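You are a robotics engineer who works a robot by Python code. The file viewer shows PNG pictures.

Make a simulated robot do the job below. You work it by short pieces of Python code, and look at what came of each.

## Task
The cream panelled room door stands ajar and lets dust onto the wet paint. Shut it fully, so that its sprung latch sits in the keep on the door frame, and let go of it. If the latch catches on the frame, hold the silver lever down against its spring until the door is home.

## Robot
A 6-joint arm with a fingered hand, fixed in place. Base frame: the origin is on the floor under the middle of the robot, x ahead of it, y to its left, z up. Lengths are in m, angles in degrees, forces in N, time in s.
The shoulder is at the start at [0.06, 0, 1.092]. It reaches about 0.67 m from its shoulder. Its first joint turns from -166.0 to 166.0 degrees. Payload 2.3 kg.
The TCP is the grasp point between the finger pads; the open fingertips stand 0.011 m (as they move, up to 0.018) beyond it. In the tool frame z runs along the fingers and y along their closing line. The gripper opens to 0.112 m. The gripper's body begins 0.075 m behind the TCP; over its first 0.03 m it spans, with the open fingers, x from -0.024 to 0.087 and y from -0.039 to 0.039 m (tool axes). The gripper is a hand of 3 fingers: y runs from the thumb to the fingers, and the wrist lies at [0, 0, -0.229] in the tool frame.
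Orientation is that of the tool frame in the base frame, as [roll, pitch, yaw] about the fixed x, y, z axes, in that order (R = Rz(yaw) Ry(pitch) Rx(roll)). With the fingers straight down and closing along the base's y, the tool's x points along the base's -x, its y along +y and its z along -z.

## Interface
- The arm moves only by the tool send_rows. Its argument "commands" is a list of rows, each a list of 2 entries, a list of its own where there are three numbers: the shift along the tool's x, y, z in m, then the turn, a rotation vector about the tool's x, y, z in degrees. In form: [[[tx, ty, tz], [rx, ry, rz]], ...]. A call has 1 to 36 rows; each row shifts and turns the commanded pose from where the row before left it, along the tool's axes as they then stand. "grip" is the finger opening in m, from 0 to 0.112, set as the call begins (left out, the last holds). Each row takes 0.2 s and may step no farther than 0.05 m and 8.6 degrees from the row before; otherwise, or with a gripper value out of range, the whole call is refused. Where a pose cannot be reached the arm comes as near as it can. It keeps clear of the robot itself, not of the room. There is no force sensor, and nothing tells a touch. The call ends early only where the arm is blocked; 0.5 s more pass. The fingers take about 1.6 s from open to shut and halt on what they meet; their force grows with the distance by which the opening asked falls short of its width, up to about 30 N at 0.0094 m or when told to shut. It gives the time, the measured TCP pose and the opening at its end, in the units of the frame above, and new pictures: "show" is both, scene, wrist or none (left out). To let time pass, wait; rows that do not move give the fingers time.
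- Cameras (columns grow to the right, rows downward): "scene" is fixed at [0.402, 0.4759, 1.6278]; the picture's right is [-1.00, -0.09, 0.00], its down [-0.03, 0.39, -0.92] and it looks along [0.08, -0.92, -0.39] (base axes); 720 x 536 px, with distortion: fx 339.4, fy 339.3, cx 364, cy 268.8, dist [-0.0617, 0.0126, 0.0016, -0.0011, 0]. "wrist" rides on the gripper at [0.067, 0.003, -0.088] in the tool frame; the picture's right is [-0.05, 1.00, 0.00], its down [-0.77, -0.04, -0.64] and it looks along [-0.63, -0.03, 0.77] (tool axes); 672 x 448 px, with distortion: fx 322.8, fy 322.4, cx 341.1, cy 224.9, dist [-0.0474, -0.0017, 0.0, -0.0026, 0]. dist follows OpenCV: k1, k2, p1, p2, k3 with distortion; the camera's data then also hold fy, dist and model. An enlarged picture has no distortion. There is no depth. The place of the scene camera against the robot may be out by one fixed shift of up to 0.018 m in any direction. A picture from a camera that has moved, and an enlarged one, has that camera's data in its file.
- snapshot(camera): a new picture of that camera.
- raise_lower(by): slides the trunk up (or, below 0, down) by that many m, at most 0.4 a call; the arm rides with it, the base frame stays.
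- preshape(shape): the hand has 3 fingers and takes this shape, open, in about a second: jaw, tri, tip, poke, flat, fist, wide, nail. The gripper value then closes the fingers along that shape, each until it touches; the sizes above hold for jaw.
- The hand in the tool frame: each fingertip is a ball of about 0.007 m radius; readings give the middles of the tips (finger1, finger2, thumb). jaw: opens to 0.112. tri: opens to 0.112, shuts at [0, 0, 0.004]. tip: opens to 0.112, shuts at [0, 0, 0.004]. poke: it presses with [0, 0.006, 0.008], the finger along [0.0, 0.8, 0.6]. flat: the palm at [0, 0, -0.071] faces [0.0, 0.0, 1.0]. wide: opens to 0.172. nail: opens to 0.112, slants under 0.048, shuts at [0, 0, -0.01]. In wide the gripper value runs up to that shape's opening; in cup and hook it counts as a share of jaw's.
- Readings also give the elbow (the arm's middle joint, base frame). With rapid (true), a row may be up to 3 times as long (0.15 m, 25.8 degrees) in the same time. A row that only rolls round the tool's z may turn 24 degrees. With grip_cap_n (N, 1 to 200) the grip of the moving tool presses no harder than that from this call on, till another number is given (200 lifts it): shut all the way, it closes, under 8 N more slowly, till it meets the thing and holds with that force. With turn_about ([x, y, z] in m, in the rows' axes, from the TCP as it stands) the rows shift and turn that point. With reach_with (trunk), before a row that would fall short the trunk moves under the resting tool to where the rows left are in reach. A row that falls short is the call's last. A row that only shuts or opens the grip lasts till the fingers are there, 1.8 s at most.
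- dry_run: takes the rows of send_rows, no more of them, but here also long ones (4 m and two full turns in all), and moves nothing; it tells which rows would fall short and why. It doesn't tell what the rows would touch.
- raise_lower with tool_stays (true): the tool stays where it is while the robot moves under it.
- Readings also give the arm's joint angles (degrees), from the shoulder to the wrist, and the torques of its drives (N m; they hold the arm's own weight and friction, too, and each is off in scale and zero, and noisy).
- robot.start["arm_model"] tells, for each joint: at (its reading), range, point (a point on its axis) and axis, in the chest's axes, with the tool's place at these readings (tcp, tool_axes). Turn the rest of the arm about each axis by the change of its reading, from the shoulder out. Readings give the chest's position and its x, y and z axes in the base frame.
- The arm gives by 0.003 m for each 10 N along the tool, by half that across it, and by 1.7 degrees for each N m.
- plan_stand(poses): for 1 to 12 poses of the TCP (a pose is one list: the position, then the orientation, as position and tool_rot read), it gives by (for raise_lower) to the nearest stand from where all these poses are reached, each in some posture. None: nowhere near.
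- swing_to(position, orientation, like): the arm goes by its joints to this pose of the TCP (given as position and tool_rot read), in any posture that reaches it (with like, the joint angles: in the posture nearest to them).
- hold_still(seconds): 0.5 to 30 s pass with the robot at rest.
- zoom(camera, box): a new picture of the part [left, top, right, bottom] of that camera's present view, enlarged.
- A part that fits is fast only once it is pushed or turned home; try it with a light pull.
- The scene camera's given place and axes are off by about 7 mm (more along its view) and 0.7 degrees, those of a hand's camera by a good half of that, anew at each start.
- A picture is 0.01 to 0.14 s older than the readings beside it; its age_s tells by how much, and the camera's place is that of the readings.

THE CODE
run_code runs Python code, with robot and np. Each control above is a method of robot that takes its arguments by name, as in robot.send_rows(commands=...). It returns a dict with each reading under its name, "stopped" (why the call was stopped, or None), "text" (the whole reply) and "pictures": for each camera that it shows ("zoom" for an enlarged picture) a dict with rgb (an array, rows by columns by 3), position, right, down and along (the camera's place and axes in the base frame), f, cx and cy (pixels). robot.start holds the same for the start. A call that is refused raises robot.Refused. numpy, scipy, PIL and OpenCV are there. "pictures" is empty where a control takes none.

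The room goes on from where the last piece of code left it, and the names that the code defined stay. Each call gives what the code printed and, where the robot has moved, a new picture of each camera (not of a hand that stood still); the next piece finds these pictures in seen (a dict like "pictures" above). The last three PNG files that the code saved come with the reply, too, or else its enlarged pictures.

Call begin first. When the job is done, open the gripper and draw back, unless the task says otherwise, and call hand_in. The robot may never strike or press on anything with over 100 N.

Request:
begin()

```text
The code runs in /workdir/runs/start0.
clock: 0.0
position: [0.0632, -0.2817, 1.1786]
tool_rot: [-179.9, 0.0, 180.0]
opening: 0.1122
shape: jaw
fingertips: [[0.0103, 0.0623, 0.0049], [-0.0087, 0.0617, 0.0054], [-0.0003, -0.0619, 0.0035]]
joint angles: [89.0, 17.5, 0.0, 50.8, -58.3, 145.7, 122.7]
joint torques: [-0.1, -4.78, -0.18, -2.01, -0.03, 0.01, -0.03]
elbow: [0.0627, -0.0962, 1.2992]
trunk travel left (down, up): [-0.447, 0.143]
chest position: [-0.0027, 0.0014, 1.0922]
chest axes: [[1.0, 0.0004, 0.0012], [-0.0004, 1.0, -0.0003], [-0.0012, 0.0003, 1.0]]
at 0 s; pictures: scene, wrist
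```

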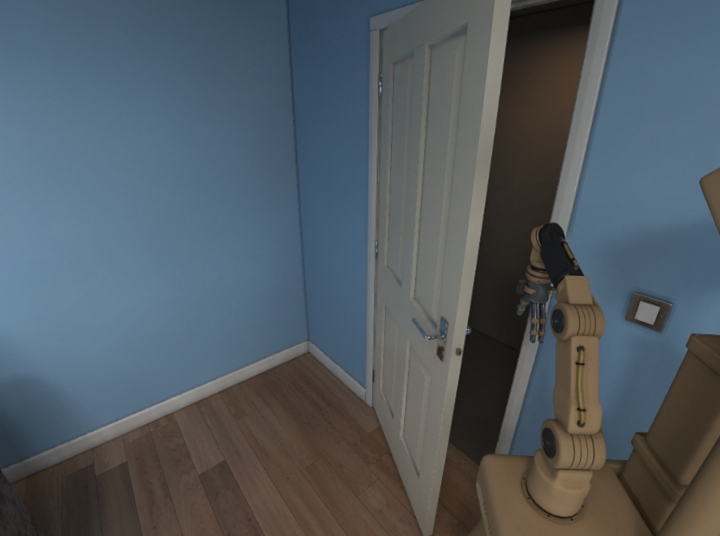

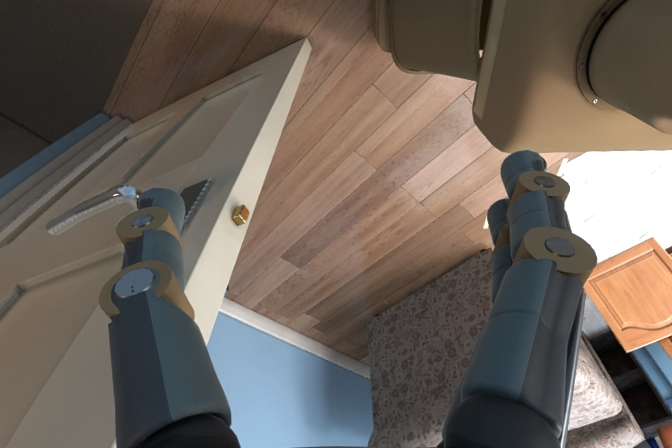

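```python
import json
def show(d):
    for k,v in d.items():
        if k=='pictures':
            for c,p in v.items():
                print(c,{a:(b if a!='rgb' else b.shape) for a,b in p.items()})
        else: print(k,':',v)
show(robot.start)
z1=robot.zoom(camera='scene',box=[380,270,520,390])
z2=robot.zoom(camera='scene',box=[340,0,660,536])
z3=robot.zoom(camera='wrist',box=[0,120,300,320])
```

```text
stopped : None
text : clock: 0.0
position: [0.0632, -0.2817, 1.1786]
tool_rot: [-179.9, 0.0, 180.0]
opening: 0.1122
shape: jaw
fingertips: [[0.0103, 0.0623, 0.0049], [-0.0087, 0.0617, 0.0054], [-0.0003, -0.0619, 0.0035]]
joint angles: [89.0, 17.5, 0.0, 50.8, -58.3, 145.7, 122.7]
joint torques: [-0.1, -4.78, -0.18, -2.01, -0.03, 0.01, -0.03]
elbow: [0.0627, -0.0962, 1.2992]
trunk travel left (down, up): [-0.447, 0.143]
chest position: [-0.0027, 0.0014, 1.0922]
chest axes: [[1.0, 0.0004, 0.0012], [-0.0004, 1.0, -0.0003], [-0.0012, 0.0003, 1.0]]
clock : 0.0
position : [0.0632, -0.2817, 1.1786]
tool_rot : [-179.9, 0.0, 180.0]
opening : 0.1122
shape : jaw
fingertips : [[0.0103, 0.0623, 0.0049], [-0.0087, 0.0617, 0.0054], [-0.0003, -0.0619, 0.0035]]
joint angles : [89.0, 17.5, 0.0, 50.8, -58.3, 145.7, 122.7]
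joint torques : [-0.1, -4.78, -0.18, -2.01, -0.03, 0.01, -0.03]
elbow : [0.0627, -0.0962, 1.2992]
trunk travel left (down, up) : [-0.447, 0.143]
chest position : [-0.0027, 0.0014, 1.0922]
chest axes : [[1.0, 0.0004, 0.0012], [-0.0004, 1.0, -0.0003], [-0.0012, 0.0003, 1.0]]
scene {'position': array([0.402 , 0.4759, 1.6278]), 'right': array([-0.9964, -0.085 ,  0.    ]), 'down': array([-0.033 ,  0.3872, -0.9214]), 'along': array([ 0.0783, -0.9181, -0.3886]), 'f': 339.4, 'cx': 364.0, 'cy': 268.8, 'fy': 339.3, 'dist': array([-0.0617,  0.0126,  0.0016, -0.0011,  0.    ]), 'model': 'radial', 'age_s': 0.04, 'rgb': (536, 720, 3)}
wrist {'position': array([-0.0052, -0.2798,  1.2673]), 'right': array([ 4.550e-02,  9.989e-01, -4.000e-04]), 'down': array([ 0.7688, -0.0348,  0.6386]), 'along': array([ 0.6379, -0.0295, -0.7696]), 'f': 322.8, 'cx': 341.1, 'cy': 224.9, 'fy': 322.4, 'dist': array([-0.0474, -0.0017,  0.    , -0.0026,  0.    ]), 'model': 'radial', 'age_s': 0.024, 'rgb': (448, 672, 3)}
arm_model : {'at': [89.05, 17.52, 0.0, 50.8, -58.28, 145.65, 122.67], 'range': [[-164.0, 164.0], [-84.0, 118.0], [0.0, 0.0], [2.0, 147.0], [-164.0, 164.0], [-164.0, 164.0], [-172.0, 172.0]], 'point': [[0.0612, -0.0003, -0.1412], [0.0614, -0.0003, 0.0], [0.0618, -0.021, 0.0655], [0.0632, -0.0978, 0.2092], [0.0642, -0.1496, 0.262], [0.0664, -0.283, 0.315], [0.0664, -0.283, 0.245]], 'axis': [[-0.0012, 0.0003, -1.0], [0.9999, 0.0166, -0.0012], [0.0, 0.0, 0.0], [0.9999, 0.0166, -0.0012], [0.0159, -0.9292, 0.3692], [0.4669, -0.7291, -0.5004], [-0.0011, -0.0003, -1.0]], 'slides': [False, False, False, False, False, False, False], 'tcp': [0.0662, -0.2831, 0.0863], 'tool_axes': [[-1.0, 0.0001, 0.0011], [0.0001, 1.0, -0.0003], [-0.0011, -0.0003, -1.0]]}
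at 0 s; pictures: 002_zoom.png, 003_zoom.png, 004_zoom.png
```

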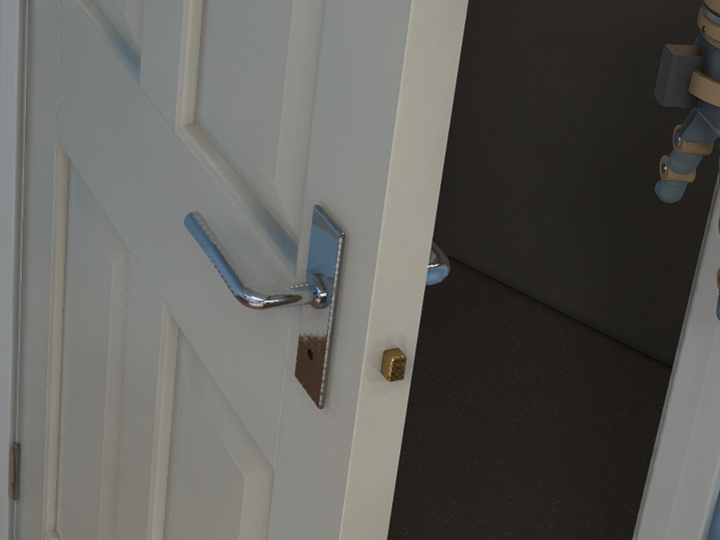

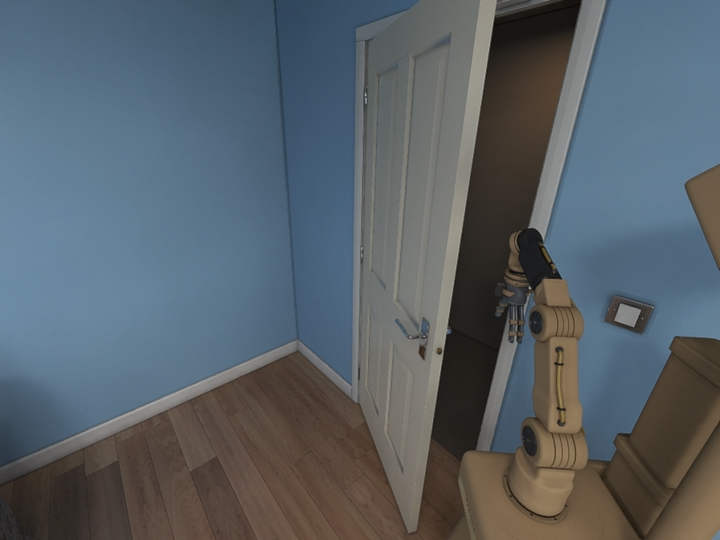

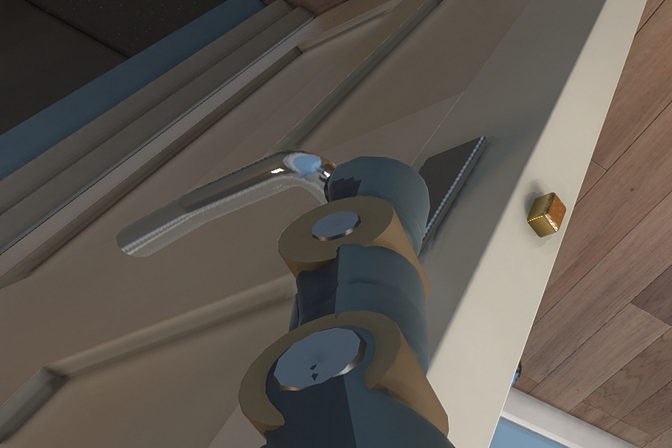

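```python
import cv2
from PIL import Image
from scipy.spatial.transform import Rotation as Rot
np.set_printoptions(precision=4,suppress=True)
def ray(p,uv):
    K=np.array([[p['f'],0,p['cx']],[0,p.get('fy',p['f']),p['cy']],[0,0,1.]])
    d=p.get('dist',None)
    d=np.zeros(5) if d is None else np.array(d,float)
    xy=cv2.undistortPointsIter(np.array([[uv]],float),K,d,None,None,(3,100,1e-10))[0,0]
    v=xy[0]*np.array(p['right'])+xy[1]*np.array(p['down'])+np.array(p['along'])
    return np.array(p['position'],float),v/np.linalg.norm(v)
def proj(p,X):
    X=np.atleast_2d(X)-np.array(p['position'])
    c=np.stack([X@p['right'],X@p['down'],X@p['along']],1)
    K=np.array([[p['f'],0,p['cx']],[0,p.get('fy',p['f']),p['cy']],[0,0,1.]])
    d=p.get('dist',None)
    d=np.zeros(5) if d is None else np.array(d,float)
    return cv2.projectPoints(c,np.zeros(3),np.zeros(3),K,d)[0][:,0]
def onz(p,uv,z):
    o,v=ray(p,uv); return o+v*(z-o[2])/v[2]
def tri(*rs):
    A=np.zeros((3,3));b=np.zeros(3)
    for o,v in rs:
        M=np.eye(3)-np.outer(v,v);A+=M;b+=M@o
    X=np.linalg.solve(A,b)
    return X,[float(np.linalg.norm(np.cross(X-o,v))) for o,v in rs]
S0=robot.start['pictures']['scene'];W0=robot.start['pictures']['wrist']
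Z1=z1['pictures']['zoom'];Z2=z2['pictures']['zoom'];Z3=z3['pictures']['zoom']
print({k:v for k,v in Z1.items() if k!='rgb'})
print('latch',tri(ray(Z1,(395,366)),ray(Z3,(547,214))))
print('door bottom corner room',onz(S0,(425,535),0.008),onz(Z2,(409,533),0.008),onz(W0,(311,47),0.008))
print('door bottom corner hall',onz(Z2,(416,531),0.008),onz(W0,(306,38),0.008))
print('hinge bottom',onz(S0,(373,408),0.008))
print('skirting',onz(S0,(309,353),0),onz(S0,(367,403),0), onz(S0,(8,482),0))
z4=robot.zoom(camera='scene',box=[340,350,520,536])
z5=robot.zoom(camera='scene',box=[480,200,680,470])
z6=robot.zoom(camera='wrist',box=[60,0,360,200])
```

```text
{'position': array([0.402 , 0.4759, 1.6278]), 'right': array([-0.9964, -0.085 ,  0.    ]), 'down': array([-0.033 ,  0.3872, -0.9214]), 'along': array([ 0.0783, -0.9181, -0.3886]), 'f': 1497.0, 'cx': -26.8, 'cy': -4.8, 'age_s': 0.04}
latch (array([ 0.1902, -0.3891,  1.0031]), [0.005479580679577829, 0.005479580679577887])
door bottom corner room [ 0.2099 -0.4076  0.008 ] [ 0.213 -0.399  0.008] [ 0.2215 -0.3957  0.008 ]
door bottom corner hall [ 0.1811 -0.4096  0.008 ] [ 0.1922 -0.41    0.008 ]
hinge bottom [ 0.4815 -1.1238  0.008 ]
skirting [ 1.0133 -1.6516  0.    ] [ 0.5228 -1.1707  0.    ] [ 2.2993 -0.4386  0.    ]
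at 0 s; pictures: 005_zoom.png, 006_zoom.png, 007_zoom.png
```

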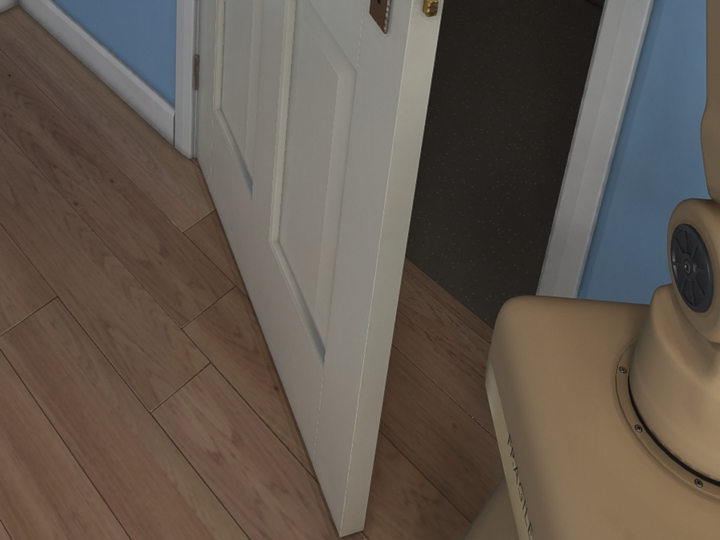

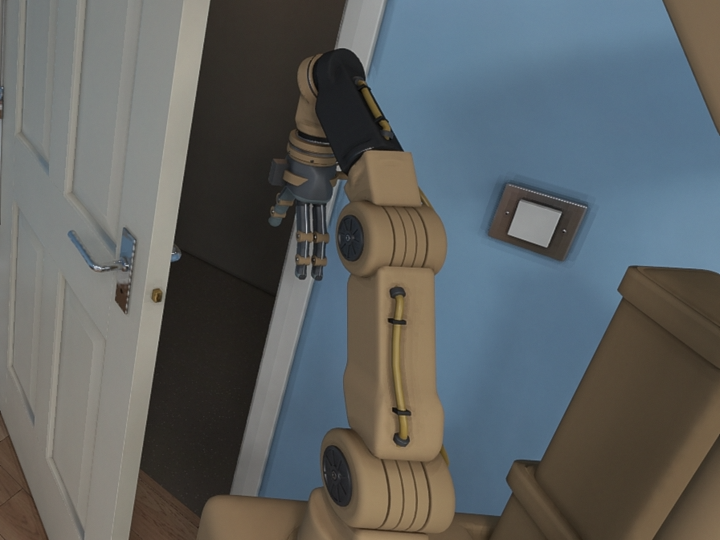

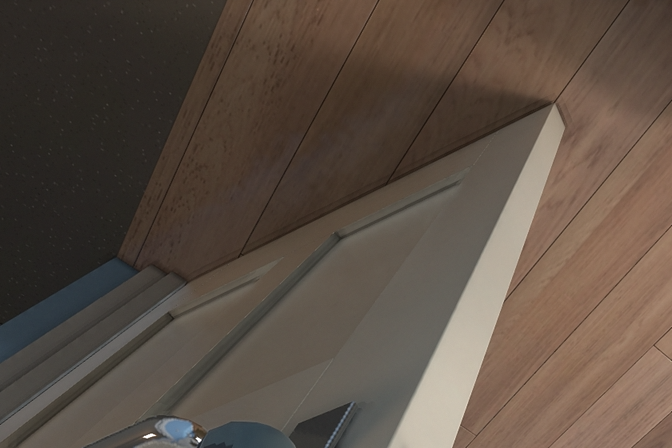

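```python
AM=robot.start['arm_model']
at=np.array(AM['at']);PT=np.array(AM['point']);AX=np.array(AM['axis']);RG=np.array(AM['range'])
def fk(q,chest=None):
    chest=np.array(last['chest position']) if chest is None else chest
    CA=np.array(last['chest axes']).T
    R=np.eye(3);t=np.zeros(3);pts=[]
    for i in range(7):
        pts.append(R@PT[i]+t)
        if np.linalg.norm(AX[i])<.5: continue
        Ri=Rot.from_rotvec(AX[i]/np.linalg.norm(AX[i])*np.radians(q[i]-at[i])).as_matrix()
        t=t+R@(PT[i]-Ri@PT[i]);R=R@Ri
    p=R@np.array(AM['tcp'])+t
    Rt=R@np.array(AM['tool_axes']).T
    return chest+CA@p,CA@Rt,np.array([chest+CA@x for x in pts])
last=robot.start
def Rof(d): return Rot.from_euler('xyz',d['tool_rot'],degrees=True).as_matrix()
def eul(R): return Rot.from_matrix(R).as_euler('xyz',degrees=True).tolist()
def frame(z,y):
    z=np.array(z,float);z/=np.linalg.norm(z);y=np.array(y,float);y=y-z*(y@z);y/=np.linalg.norm(y)
    return np.stack([np.cross(y,z),y,z],1)
def rows_for(p0,R0,poses):
    rows=[]
    for p,R in poses:
        rows.append([(R0.T@(np.array(p)-p0)).tolist(),np.degrees(Rot.from_matrix(R0.T@R).as_rotvec()).tolist()])
        p0,R0=np.array(p),R
    return rows
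def interp(p0,R0,p1,R1,ds=0.02,da=5):
    rv=Rot.from_matrix(R0.T@R1).as_rotvec()
    n=max(1,int(np.ceil(max(np.linalg.norm(np.array(p1)-p0)/ds,np.degrees(np.linalg.norm(rv))/da))))
    return [(p0+(np.array(p1)-p0)*k/n,R0@Rot.from_rotvec(rv*k/n).as_matrix()) for k in range(1,n+1)]
def brief(r):
    print('t',r['clock'],'p',r['position'],'rot',r['tool_rot'],'open',r['opening'],'stopped',r['stopped'])
    print('  q',r['joint angles'],'tq',r['joint torques'],'chest z',r['chest position'][2])
from scipy.optimize import least_squares
def ik(p,R,q0,chest=None):
    idx=[0,1,3,4,5,6]
    def f(x):
        q=np.zeros(7);q[idx]=x
        pp,RR,_=fk(q,chest)
        return np.r_[(pp-p)*1000,np.degrees(Rot.from_matrix(RR.T@R).as_rotvec())*4]
    x0=np.clip(np.array(q0,float)[idx],RG[idx,0]+.01,RG[idx,1]-.01)
    s=least_squares(f,x0,bounds=(RG[idx,0],RG[idx,1]))
    q=np.zeros(7);q[idx]=s.x
    return q,np.linalg.norm(s.fun)
def allik(p,R,chest=None,n=25):
    rng=np.random.default_rng(0);out=[]
    for k in range(n):
        q0=rng.uniform(RG[:,0],RG[:,1]);q0[0]=rng.uniform(30,130)
        q,e=ik(p,R,q0,chest)
        if e<1 and not any(np.abs(q-o).max()<2 for o in out): out.append(q)
    return out
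print(fk(last['joint angles']))
p0=np.array(last['position']);R0=Rof(last)
for a in (-45,-100,250):
    print(a,robot.dry_run(commands=[[[0,0,0],[0,0,-a]]])['text'])
```

```text
(array([ 0.0638, -0.2815,  1.1788]), array([[-1.    , -0.0001,  0.0004],
       [-0.0001,  1.    , -0.0005],
       [-0.0004, -0.0005, -1.    ]]), array([[ 0.0587,  0.0011,  0.9511],
       [ 0.0587,  0.0011,  1.0923],
       [ 0.059 , -0.0195,  1.1578],
       [ 0.0604, -0.0962,  1.3015],
       [ 0.0614, -0.148 ,  1.3544],
       [ 0.0637, -0.2814,  1.4075],
       [ 0.0638, -0.2814,  1.3375]]))
-45 every row is in reach
fingertips at the last pose, as now bent (base frame): [[0.101, -0.232, 1.173], [0.115, -0.246, 1.173], [0.02, -0.327, 1.174]]
-100 would fall short: row 1 (row 1: joint 6 at its end (1 is at the shoulder); short by 0.002 m and 48.0 degrees; another posture of the arm reaches the last pose; with reach_with the robot looks for a place from which the rows are in reach)
fingertips at the last pose, as now bent (base frame): [[0.127, -0.284, 1.173], [0.124, -0.303, 1.173], [0.002, -0.272, 1.174]]
250 every row is in reach
fingertips at the last pose, as now bent (base frame): [[0.126, -0.295, 1.173], [0.119, -0.313, 1.173], [0.005, -0.261, 1.174]]
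at 0 s; pictures: scene, wrist
```

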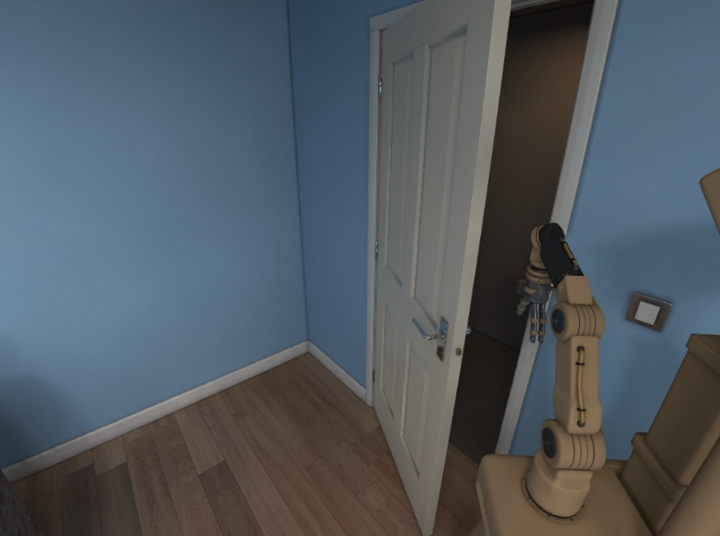

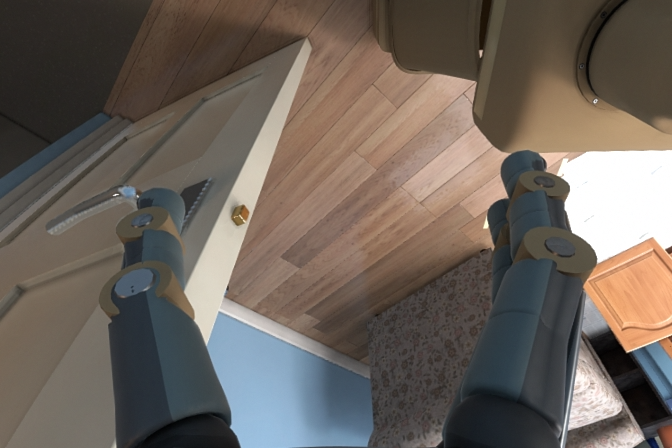

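```python
def send(rows,**k):
    global last
    r=robot.send_rows(commands=rows,**k); last=r; brief(r); return r
r=send([[[0,0,0],[0,0,15]]]*3,show='wrist'); W1=r['pictures']['wrist']
Image.fromarray(W1['rgb']).save('w1.png')
r=send([[[0,0,0],[0,0,-295/16]]]*16,show='wrist'); W2=r['pictures']['wrist']
```

```text
t 1.7 p [0.0633, -0.2832, 1.1782] rot [179.8, -0.1, 135.0] open 0.1122 stopped None
  q [88.9, 18.2, 0.0, 49.6, -59.6, 147.4, 166.5] tq [-0.28, -4.42, 0.0, -2.1, -0.01, 0.04, -0.02] chest z 1.0922
t 5.3 p [0.0647, -0.2828, 1.1791] rot [179.7, -0.1, 70.2] open 0.1122 stopped None
  q [89.1, 17.4, 0.0, 51.0, -57.7, 145.2, -127.0] tq [-0.45, -4.42, 0.04, -1.91, 0.03, 0.0, -0.02] chest z 1.0922
at 5 s; pictures: scene, wrist, w1.png
```

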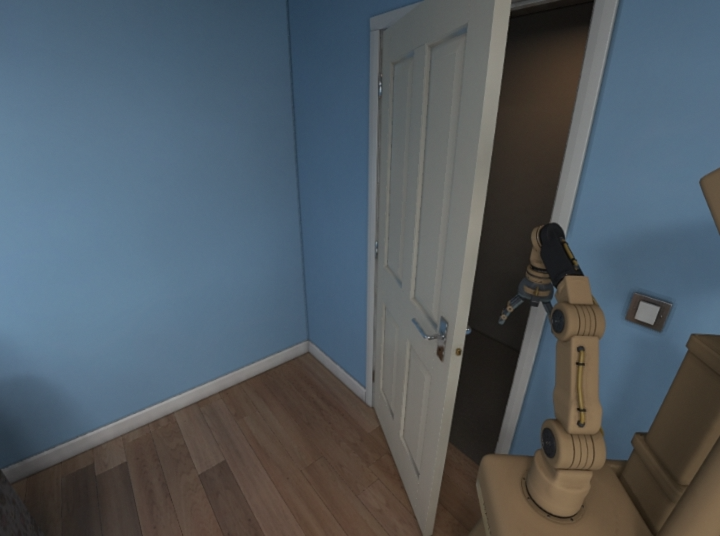

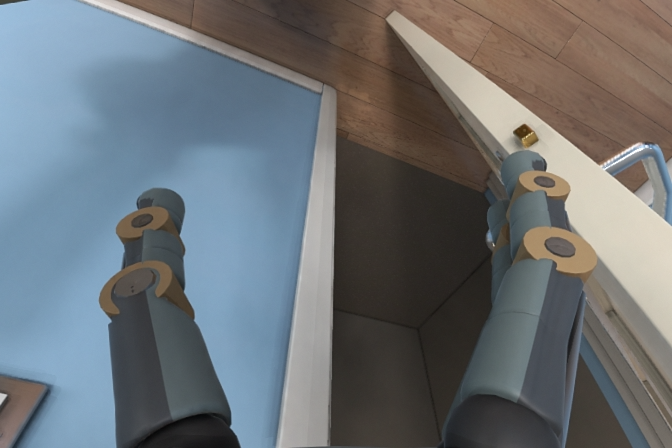

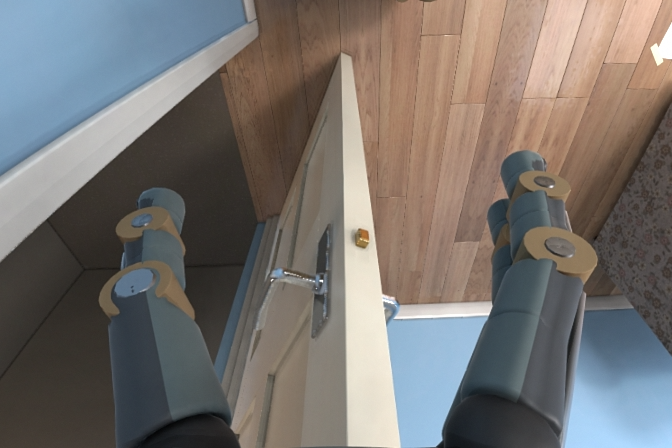

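```python
z7=robot.zoom(camera='wrist',box=[480,95,600,175])
z8=robot.zoom(camera='wrist',box=[280,0,460,150])
z9=robot.zoom(camera='wrist',box=[552,110,672,230])
print('latch',tri(ray(W0,(241,214)),ray(W1,(362,238)),ray(W2,(525,134))))
print('door bottom hall',tri(ray(W0,(306,38)),ray(W1,(342,53)),ray(W2,(385,18))), onz(W0,(306,38),.008),onz(W1,(342,53),.008),onz(W2,(385,18),.008))
print('door bottom room',onz(W0,(311,47),.008),onz(W1,(351,56),.008),onz(W2,(395,10),.008))
print('casing bottom',onz(W2,(324,84),0),onz(W2,(336,90),0),onz(W1,(257,36),0))
print('threshold',onz(W2,(337,130),0),onz(W2,(484,184),0),onz(W1,(220,72),0),onz(W1,(258,222),0))
print('skirting',onz(W2,(100,0),0),onz(W2,(322,83),0))
```

```text
latch (array([ 0.1982, -0.395 ,  0.998 ]), [0.00011386049111207535, 0.0013148005170074016, 0.00141460784182775])
door bottom hall (array([ 0.1753, -0.3958,  0.1082]), [0.003995893315970525, 0.0012434826035660912, 0.003899497034369539]) [ 0.1922 -0.41    0.008 ] [ 0.19  -0.409  0.008] [ 0.1804 -0.4074  0.008 ]
door bottom room [ 0.2215 -0.3957  0.008 ] [ 0.2203 -0.3946  0.008 ] [ 0.2187 -0.3975  0.008 ]
casing bottom [-0.0998 -0.5279  0.    ] [-0.0669 -0.5656  0.    ] [-0.0645 -0.5677  0.    ]
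threshold [-0.1264 -0.7147  0.    ] [ 0.4064 -1.2191  0.    ] [-0.1002 -0.7593  0.    ] [ 0.4009 -1.2675  0.    ]
skirting [-0.6691  0.02    0.    ] [-0.1053 -0.5217  0.    ]
at 5 s; pictures: 015_zoom.png, 016_zoom.png, 017_zoom.png
```

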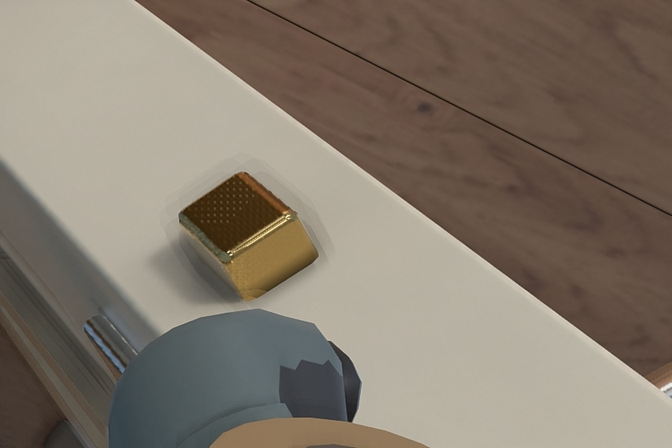

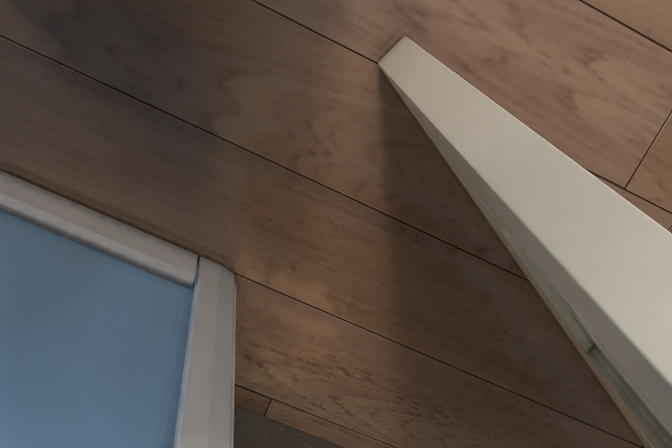

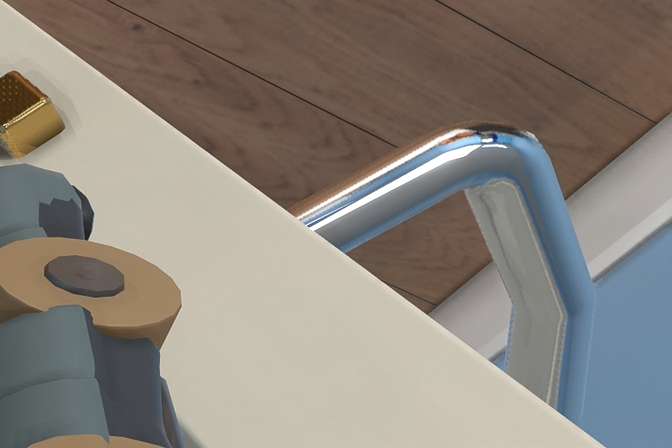

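```python
def Rz(a): return Rot.from_euler('z',a,degrees=True).as_matrix()
def cur(): return np.array(last['position']),Rof(last)
p0,R0=cur()
sh=np.array([0.059,0.001,0])
poses=[]
N=16
for k in range(1,N+1):
    a=np.radians(-89+45*k/N); rr=0.283-0.015*min(1,k/4)
    poses.append((np.array([sh[0]+rr*np.cos(a),sh[1]+rr*np.sin(a),1.179]),Rz(20*k/N)@R0))
rows=rows_for(p0,R0,poses)
print(robot.dry_run(commands=rows)['text'])
r=send(rows,show='wrist');W3=r['pictures']['wrist']
```

```text
every row is in reach
fingertips at the last pose, as now bent (base frame): [[0.314, -0.176, 1.172], [0.314, -0.196, 1.172], [0.189, -0.186, 1.173]]
t 9.0 p [0.2529, -0.1841, 1.178] rot [179.9, -0.2, 90.0] open 0.1122 stopped None
  q [44.0, 12.2, 0.0, 59.0, -53.8, 140.1, -98.0] tq [0.23, -4.4, 0.03, -2.06, 0.08, 0.06, -0.06] chest z 1.0922
at 9 s; pictures: scene, wrist
```

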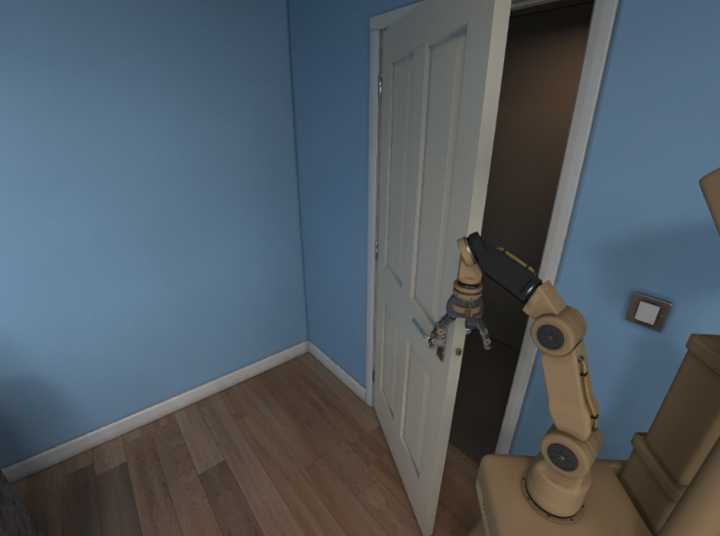

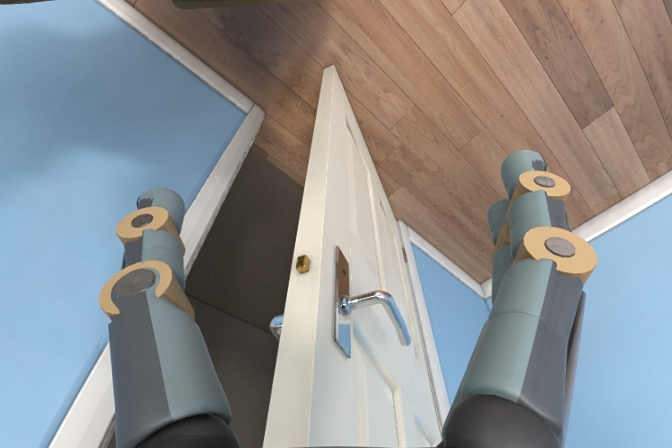

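```python
A3=robot.zoom(camera='wrist',box=[270,235,450,365])['pictures']['zoom']
B3=robot.zoom(camera='wrist',box=[220,50,460,270])['pictures']['zoom']
def goto(p1,R1,ds=0.02,da=5,dry=False,**k):
    p0,R0=cur()
    rows=rows_for(p0,R0,interp(p0,R0,np.array(p1,float),R1,ds,da))
    t=robot.dry_run(commands=rows)['text']
    if dry or not t.startswith('every'):
        print(t); return None
    return send(rows,**k)
r=goto([0.41,-0.19,1.12],Rz(-25)@Rof(last),show='wrist')
W4=r['pictures']['wrist']
A4=robot.zoom(camera='wrist',box=[230,200,470,360])['pictures']['zoom']
```

```text
would fall short: row 7, 8, 9 (row 7: joint 5 at its end (1 is at the shoulder); short by 0.02 m and 3.0 degrees; the last pose is in reach with the trunk moved by 0.1 m; with reach_with the robot looks for a place from which the rows are in reach)
fingertips at the last pose, as now bent (base frame): [[0.469, -0.209, 1.114], [0.461, -0.227, 1.114], [0.352, -0.165, 1.114]]
Traceback (most recent call last):
  File "code7", line 12, in <module>
    W4=r['pictures']['wrist']
       ~^^^^^^^^^^^^
TypeError: 'NoneType' object is not subscriptable
at 9 s; pictures: scene, wrist, 021_zoom.png, 022_zoom.png
```

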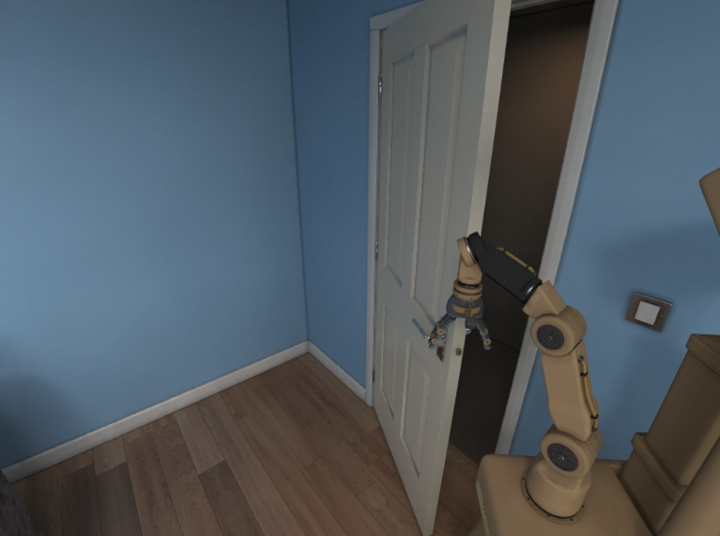

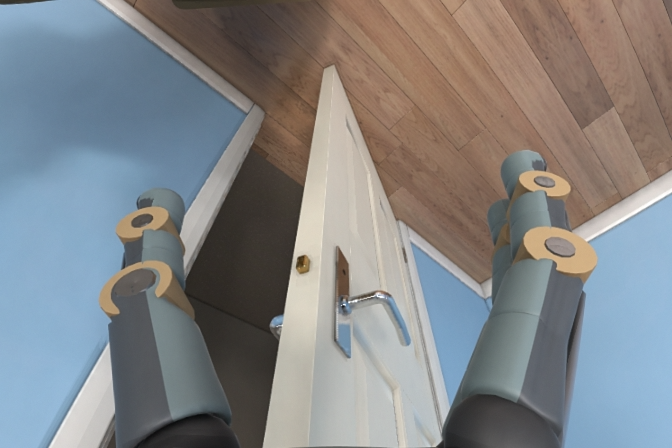

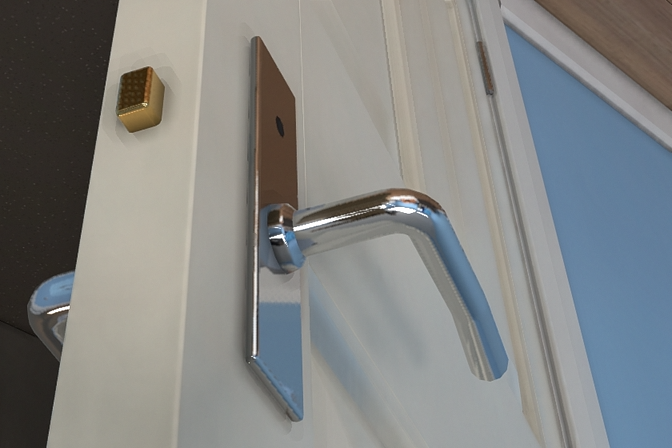

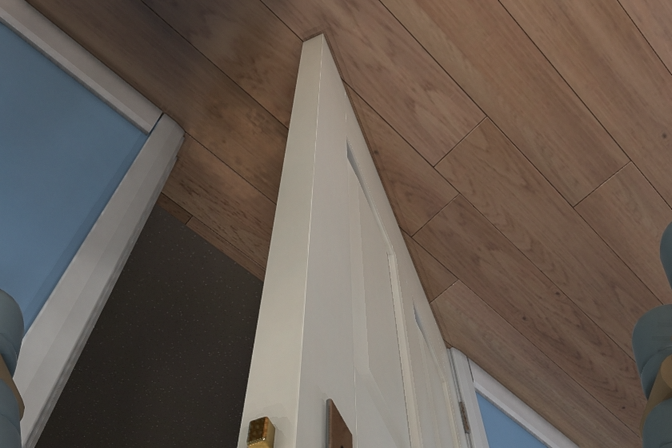

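```python
print('latch',tri(ray(W0,(241,214)),ray(W1,(362,238)),ray(W2,(525,134)),ray(A3,(135,88))))
print('door bottom',onz(B3,(303,41),.008),onz(B3,(323,33),.008),'hinge end',onz(B3,(446,349),.008))
print('casing',onz(B3,(163,112),0),onz(B3,(185,131),0), 'hinge casing',onz(B3,(451,347),0),onz(B3,(467,358),0))
print('hinge lower',tri(ray(A3,(486,68)),ray(z4['pictures']['zoom'],(196,72))))
print('lever bend',tri(ray(A3,(415,207)),ray(z9['pictures']['zoom'],(505,155)),ray(Z1,(250,298))))
print('lever tip',tri(ray(A3,(490,367)),ray(Z1,(193,220))))
H=np.array([0.485,-1.115,0])
def dvec(a): 
    a=np.radians(a);return np.array([np.cos(a),np.sin(a),0]),np.array([np.sin(a),-np.cos(a),0])
for zc in (0.95,1.0,1.05,1.09):
  ch=np.array([-0.0027,0.0014,zc])
  for beta in (0,10,20):
    d,n=dvec(136)
    P=H+0.645*d+0.05*n+[0,0,1.0]
    z=np.array([-np.sin(np.radians(beta)),-np.cos(np.radians(beta)),0])
    R=frame(z,[0,0,1]);P=P+0.012*z
    print(zc,beta,P,[q.round(0).tolist() for q in allik(P,R,ch,12)])
```

```text
latch (array([ 0.196 , -0.3927,  1.0002]), [0.001406399843147603, 0.0022874987227004375, 0.001029710786170122, 0.0033913961424398447])
door bottom [ 0.1815 -0.4084  0.008 ] [ 0.2183 -0.397   0.008 ] hinge end [ 0.4824 -1.1349  0.008 ]
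casing [-0.1005 -0.524   0.    ] [-0.0651 -0.5627  0.    ] hinge casing [ 0.496  -1.1356  0.    ] [ 0.5392 -1.1735  0.    ]
hinge lower (array([ 0.4819, -1.0988,  0.2848]), [0.001960387424344405, 0.001960387424344465])
lever bend (array([ 0.2875, -0.425 ,  1.0274]), [0.002990595994103081, 0.005074288122003254, 0.005681263842753828])
lever tip (array([ 0.3203, -0.5007,  1.0407]), [0.0023709394987947996, 0.0023709394987948577])
0.95 0 [ 0.0558 -0.643   1.    ] [[90.0, 57.0, 0.0, 55.0, 5.0, -25.0, 7.0]]
0.95 10 [ 0.0537 -0.6428  1.    ] [[85.0, 59.0, 0.0, 51.0, 45.0, -28.0, -28.0], [85.0, 59.0, 0.0, 51.0, -149.0, 28.0, 137.0]]
0.95 20 [ 0.0517 -0.6423  1.    ] [[81.0, 66.0, 0.0, 36.0, 79.0, -37.0, -57.0], [81.0, 66.0, 0.0, 36.0, -120.0, 37.0, 104.0]]
1.0 0 [ 0.0558 -0.643   1.    ] [[90.0, 63.0, 0.0, 57.0, 8.0, -34.0, 10.0]]
1.0 10 [ 0.0537 -0.6428  1.    ] [[85.0, 64.0, 0.0, 53.0, 39.0, -36.0, -16.0], [85.0, 64.0, 0.0, 53.0, -160.0, 36.0, 145.0]]
1.0 20 [ 0.0517 -0.6423  1.    ] [[81.0, 71.0, 0.0, 40.0, -133.0, 41.0, 117.0], [81.0, 71.0, 0.0, 40.0, 69.0, -41.0, -42.0]]
1.05 0 [ 0.0558 -0.643   1.    ] [[90.0, 71.0, 0.0, 55.0, 10.0, -41.0, 11.0]]
1.05 10 [ 0.0537 -0.6428  1.    ] [[85.0, 72.0, 0.0, 51.0, 36.0, -42.0, -10.0]]
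1.05 20 [ 0.0517 -0.6423  1.    ] [[81.0, 79.0, 0.0, 36.0, 64.0, -44.0, -35.0], [81.0, 79.0, 0.0, 36.0, -138.0, 44.0, 122.0]]
1.09 0 [ 0.0558 -0.643   1.    ] [[90.0, 79.0, 0.0, 49.0, 11.0, -44.0, 12.0]]
1.09 10 [ 0.0537 -0.6428  1.    ] [[85.0, 81.0, 0.0, 45.0, 36.0, -44.0, -8.0]]
1.09 20 [ 0.0517 -0.6423  1.    ] [[81.0, 91.0, 0.0, 22.0, 66.0, -43.0, -38.0], [81.0, 92.0, 0.0, 21.0, -135.0, 43.0, 120.0]]
at 9 s; pictures: none, as the robot has not moved
```

```python
def jpath(q1,n):
    q0=np.array(last['joint angles']);return [fk(q0+(np.array(q1)-q0)*k/n)[:2] for k in range(1,n+1)]
q=np.array(last['joint angles']);q[0]=5
p0,R0=cur()
r=send(rows_for(p0,R0,jpath(q,10)),show='wrist')
q0=np.array(last['joint angles'])
qt=np.array([5,15,0,100,55,-60,-20.])
for k in range(11):
    p,R,pts=fk(q0+(qt-q0)*k/10);print(p,R[:,2],pts[5])
ch=np.array(last['chest position'])
for P,z in [([0.44,-0.28,1.06],[0.4,-0.9,0]),([0.40,-0.33,1.06],[0.1,-1,0]),([0.30,-0.39,1.17],[-0.5,-0.866,0]),([0.235,-0.43,1.17],[-0.5,-0.866,0]),([0.235,-0.43,1.17],[-0.34,-0.94,0]),([0.03,-0.54,1.17],[-0.34,-0.94,0])]:
    print(P,z,[q.round(0).tolist() for q in allik(np.array(P),frame(z,[0,0,1]),ch,12)])
```

```text
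t 12.1 p [0.3243, -0.0223, 1.1759] rot [-179.9, -0.1, 128.9] open 0.1122 stopped None
  q [5.3, 11.7, 0.0, 60.0, -53.2, 139.0, -97.5] tq [-0.15, -3.87, -0.04, -2.15, -0.04, 0.03, 0.0] chest z 1.0928
[ 0.3261 -0.024   1.1768] [-0.0024 -0.0002 -1.    ] [ 0.3267 -0.024   1.4055]
[ 0.3629 -0.0353  1.1636] [ 0.1243 -0.0468 -0.9911] [ 0.3346 -0.0246  1.3903]
[ 0.4077 -0.0357  1.1561] [ 0.2909 -0.0468 -0.9556] [ 0.3413 -0.0251  1.3747]
[ 0.4549 -0.0289  1.1572] [ 0.4731 -0.0152 -0.8809] [ 0.3468 -0.0254  1.3587]
[ 0.4996 -0.0206  1.1685] [ 0.6492  0.022  -0.7603] [ 0.3512 -0.0257  1.3424]
[ 0.5375 -0.0177  1.1893] [ 0.8014  0.0353 -0.5971] [ 0.3543 -0.0258  1.3259]
[ 0.5653 -0.0254  1.2166] [ 0.9143  0.0017 -0.4051] [ 0.3563 -0.0258  1.3094]
[ 0.58   -0.046   1.2459] [ 0.9749 -0.0887 -0.2044] [ 0.357  -0.0257  1.2928]
[ 0.5792 -0.0778  1.2727] [ 0.9733 -0.229  -0.015 ] [ 0.3566 -0.0255  1.2762]
[ 0.5621 -0.1159  1.294 ] [ 0.9057 -0.3966  0.1497] [ 0.3549 -0.0252  1.2599]
[ 0.5299 -0.1528  1.3092] [ 0.7775 -0.5598  0.2864] [ 0.352  -0.0248  1.2438]
[0.44, -0.28, 1.06] [0.4, -0.9, 0] [[14.0, 43.0, 0.0, 112.0, 81.0, -89.0, 6.0], [14.0, 43.0, 0.0, 112.0, -152.0, 89.0, 134.0]]
[0.4, -0.33, 1.06] [0.1, -1, 0] [[18.0, 49.0, 0.0, 98.0, 97.0, -92.0, -3.0], [18.0, 49.0, 0.0, 98.0, -138.0, 92.0, 122.0]]
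[0.3, -0.39, 1.17] [-0.5, -0.866, 0] [[29.0, 50.0, 0.0, 61.0, 127.0, -111.0, -33.0], [29.0, 50.0, 0.0, 61.0, -126.0, 111.0, 75.0]]
[0.235, -0.43, 1.17] [-0.5, -0.866, 0] [[39.0, 41.0, 0.0, 79.0, 116.0, -99.0, -30.0], [39.0, 41.0, 0.0, 79.0, -125.0, 99.0, 89.0]]
[0.235, -0.43, 1.17] [-0.34, -0.94, 0] [[41.0, 31.0, 0.0, 96.0, 103.0, -87.0, -26.0], [41.0, 31.0, 0.0, 96.0, -128.0, 88.0, 103.0]]
[0.03, -0.54, 1.17] [-0.34, -0.94, 0] [[82.0, 31.0, 0.0, 97.0, 55.0, -53.0, -18.0], [82.0, 31.0, 0.0, 97.0, -153.0, 53.0, 134.0]]
at 12 s; pictures: scene, wrist
```

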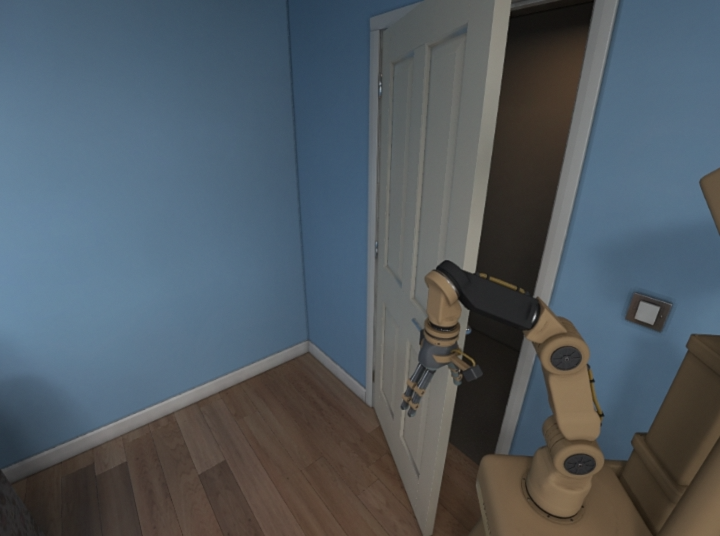

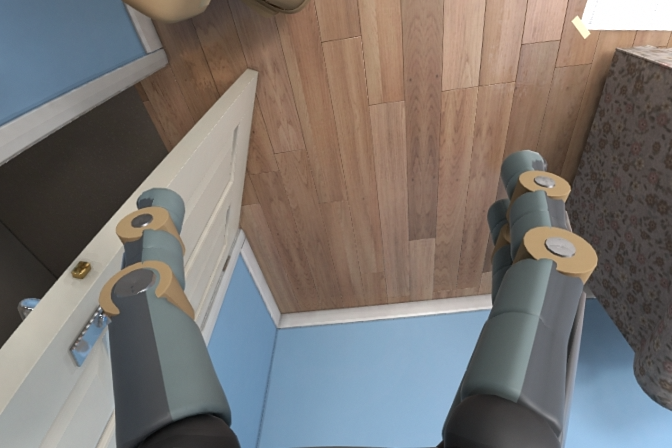

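```python
p,R,_=fk(qt)
r=robot.swing_to(position=p.tolist(),orientation=eul(R),like=qt.tolist());last=r;brief(r)
r=goto([0.44,-0.28,1.10],frame([0.3,-0.95,0],[0,0,1]),ds=0.025,show='wrist')
W4=r['pictures']['wrist']
```

```text
Traceback (most recent call last):
  File "code10", line 3, in <module>
    r=robot.swing_to(position=p.tolist(),orientation=eul(R),like=qt.tolist());last=r;brief(r)
Refused: it found no way there; nothing moved
at 12 s; pictures: scene, wrist
```

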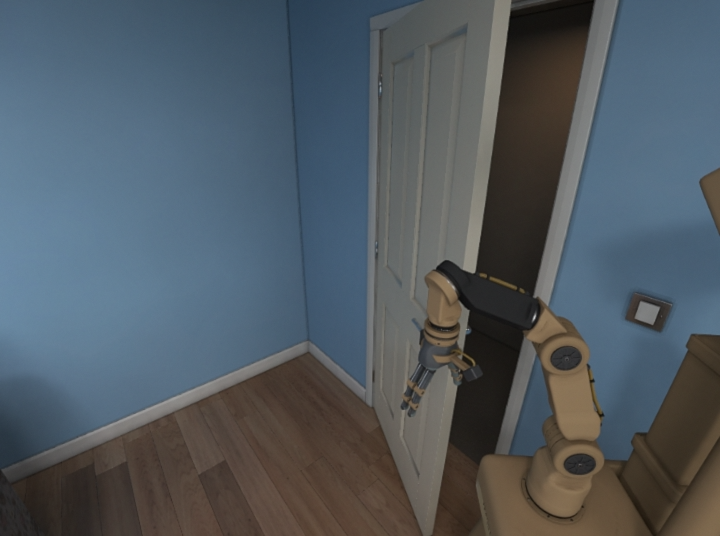

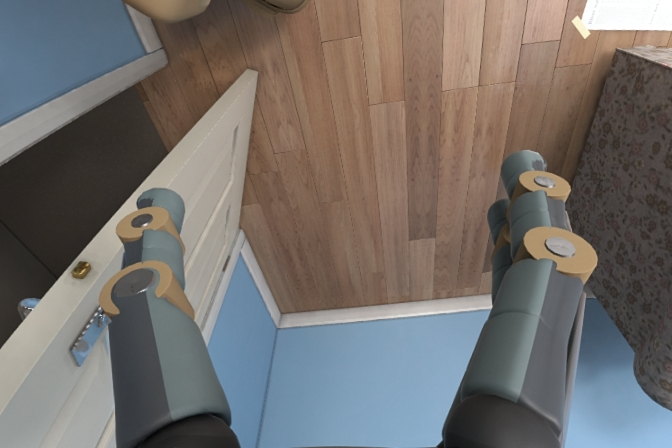

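```python
p0,R0=cur()
rows=rows_for(p0,R0,jpath(qt,30))
print(max(np.linalg.norm(a) for a,b in rows),max(np.linalg.norm(b) for a,b in rows))
print(robot.dry_run(commands=rows)['text'])
```

```text
0.017487971945002647 5.288249011849621
every row is in reach
fingertips at the last pose, as now bent (base frame): [[0.525, -0.138, 1.369], [0.513, -0.154, 1.369], [0.548, -0.165, 1.249]]
at 12 s; pictures: scene, wrist
```

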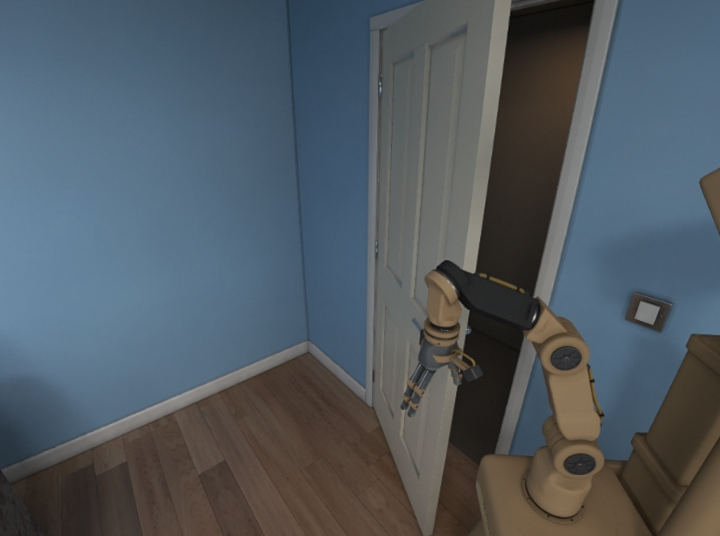

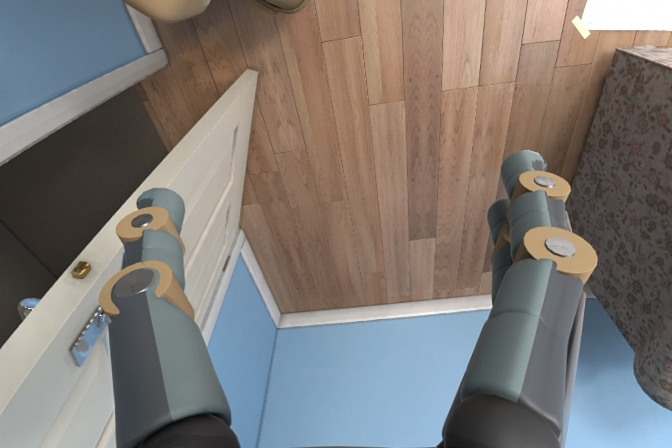

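```python
r=send(rows)
```

```text
t 18.5 p [0.5314, -0.1528, 1.3085] rot [73.4, -0.1, 54.7] open 0.1122 stopped None
  q [5.4, 15.5, 0.0, 99.5, 54.0, -59.3, -19.7] tq [-0.52, -5.02, -0.12, -2.92, -0.22, -0.56, -0.02] chest z 1.0928
at 19 s; pictures: scene, wrist
```

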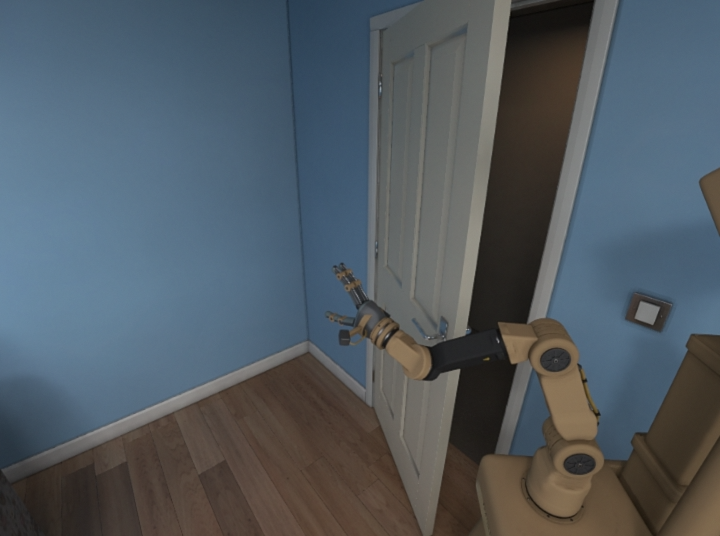

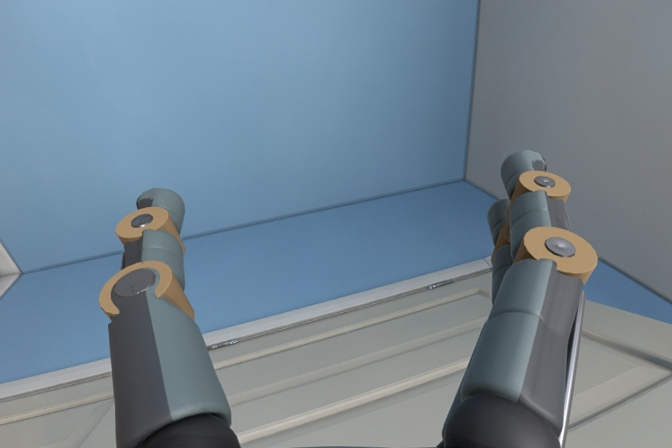

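```python
r=goto([0.43,-0.30,1.06],frame([0.2,-0.98,0],[0,0,1]),ds=0.02,show='wrist')
W4=r['pictures']['wrist']
c=proj(W4,[0.27,-0.46,1.03])[0];print(c)
A4=robot.zoom(camera='wrist',box=[int(c[0]-135),int(c[1]-90),int(c[0]+135),int(c[1]+90)])['pictures']['zoom']
```

```text
t 22.2 p [0.4284, -0.2992, 1.0576] rot [90.3, -0.1, 11.2] open 0.1122 stopped None
  q [13.3, 49.1, 0.0, 97.9, 96.5, -91.5, -3.4] tq [-0.43, -7.31, 0.06, -1.62, -0.32, -0.49, -0.02] chest z 1.0928
[322.8705 285.5717]
at 22 s; pictures: scene, wrist, 035_zoom.png
```

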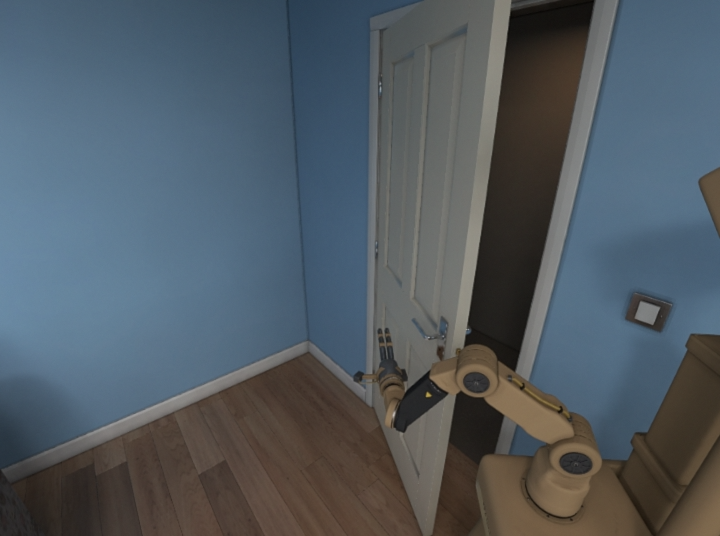

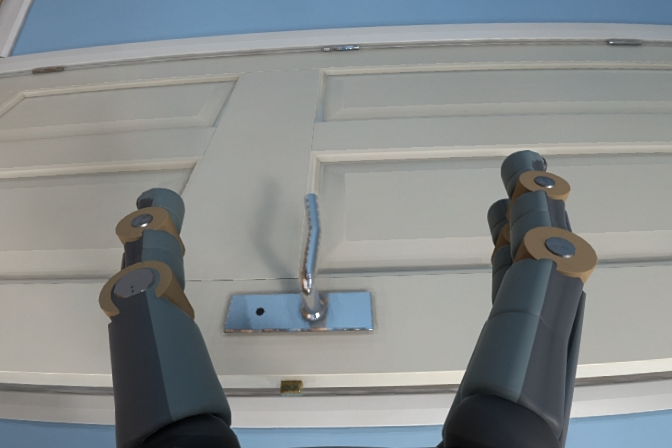

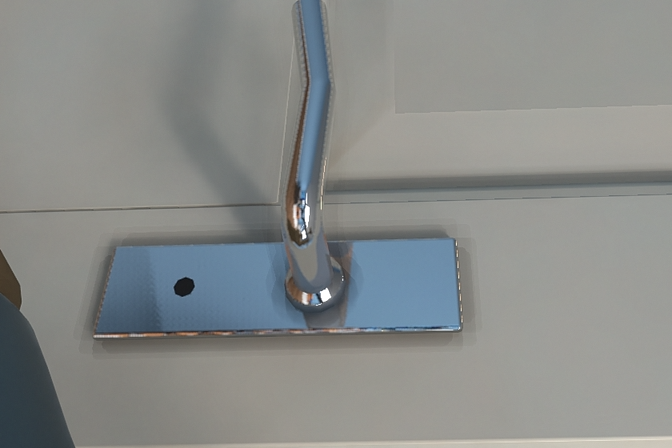

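```python
pts={'key':((280,127),(184,286)),'bn':((256,38),(95,334)),'tn':((255,357),(461,328)),'tf':((301,419),(456,239)),'bf':((295,97),(117,246)),'neck':((293,236),(314,281)),'bend':((415,208),(302,218)),'kink':((466,286),(316,82))}
X={}
for k,(a,b) in pts.items():
    X[k],e=tri(ray(A3,a),ray(A4,b));print(k,X[k],np.round(e,4))
print('tip',tri(ray(A3,(490,368)),ray(W4,(311,197))))
print('hinge low',tri(ray(A3,(486,68)),ray(W4,(48,69))),tri(ray(A3,(486,68)),ray(W4,(48,69)),ray(z4['pictures']['zoom'],(196,72))))
print('hinge mid',tri(ray(Z1,(15,470)),ray(W4,(341,47))), tri(ray(S0,(376,246)),ray(W4,(341,47))))
print('latch',tri(ray(A3,(135,88)),ray(W4,(291,390))))
B4=robot.zoom(camera='wrist',box=[200,330,380,448])['pictures']['zoom']
C4=robot.zoom(camera='wrist',box=[220,170,400,290])['pictures']['zoom']
```

```text
key [ 0.2432 -0.453   0.9623] [0.0005 0.0005]
bn [ 0.2342 -0.4356  0.9276] [0.0008 0.0008]
tn [ 0.2353 -0.4333  1.078 ] [0.0009 0.0009]
tf [ 0.2488 -0.4716  1.0786] [0.001 0.001]
bf [ 0.2497 -0.4718  0.9284] [0.001 0.001]
neck [ 0.2475 -0.4498  1.0187] [0.0002 0.0002]
bend [ 0.2919 -0.4353  1.0194] [0.0004 0.0004]
kink [ 0.3163 -0.4905  1.0189] [0.0043 0.0043]
tip (array([ 0.3285, -0.5513,  1.0144]), [6.866334396081685e-05, 6.866334396111276e-05])
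hinge low (array([ 0.4974, -1.1642,  0.219 ]), [0.0022765792763550204, 0.0022765792763552698]) (array([ 0.4903, -1.1371,  0.2462]), [0.002524982429462338, 0.0073572927720044435, 0.007815711145026223])
hinge mid (array([ 0.4561, -0.1875,  1.062 ]), [0.020784407385007093, 0.020784407385006965]) (array([ 0.4887, -1.2109,  1.0466]), [0.006167441510808517, 0.006167441510808521])
latch (array([ 0.1945, -0.3945,  0.9967]), [0.001942036372069968, 0.0019420363720699114])
at 22 s; pictures: 037_zoom.png, 038_zoom.png
```

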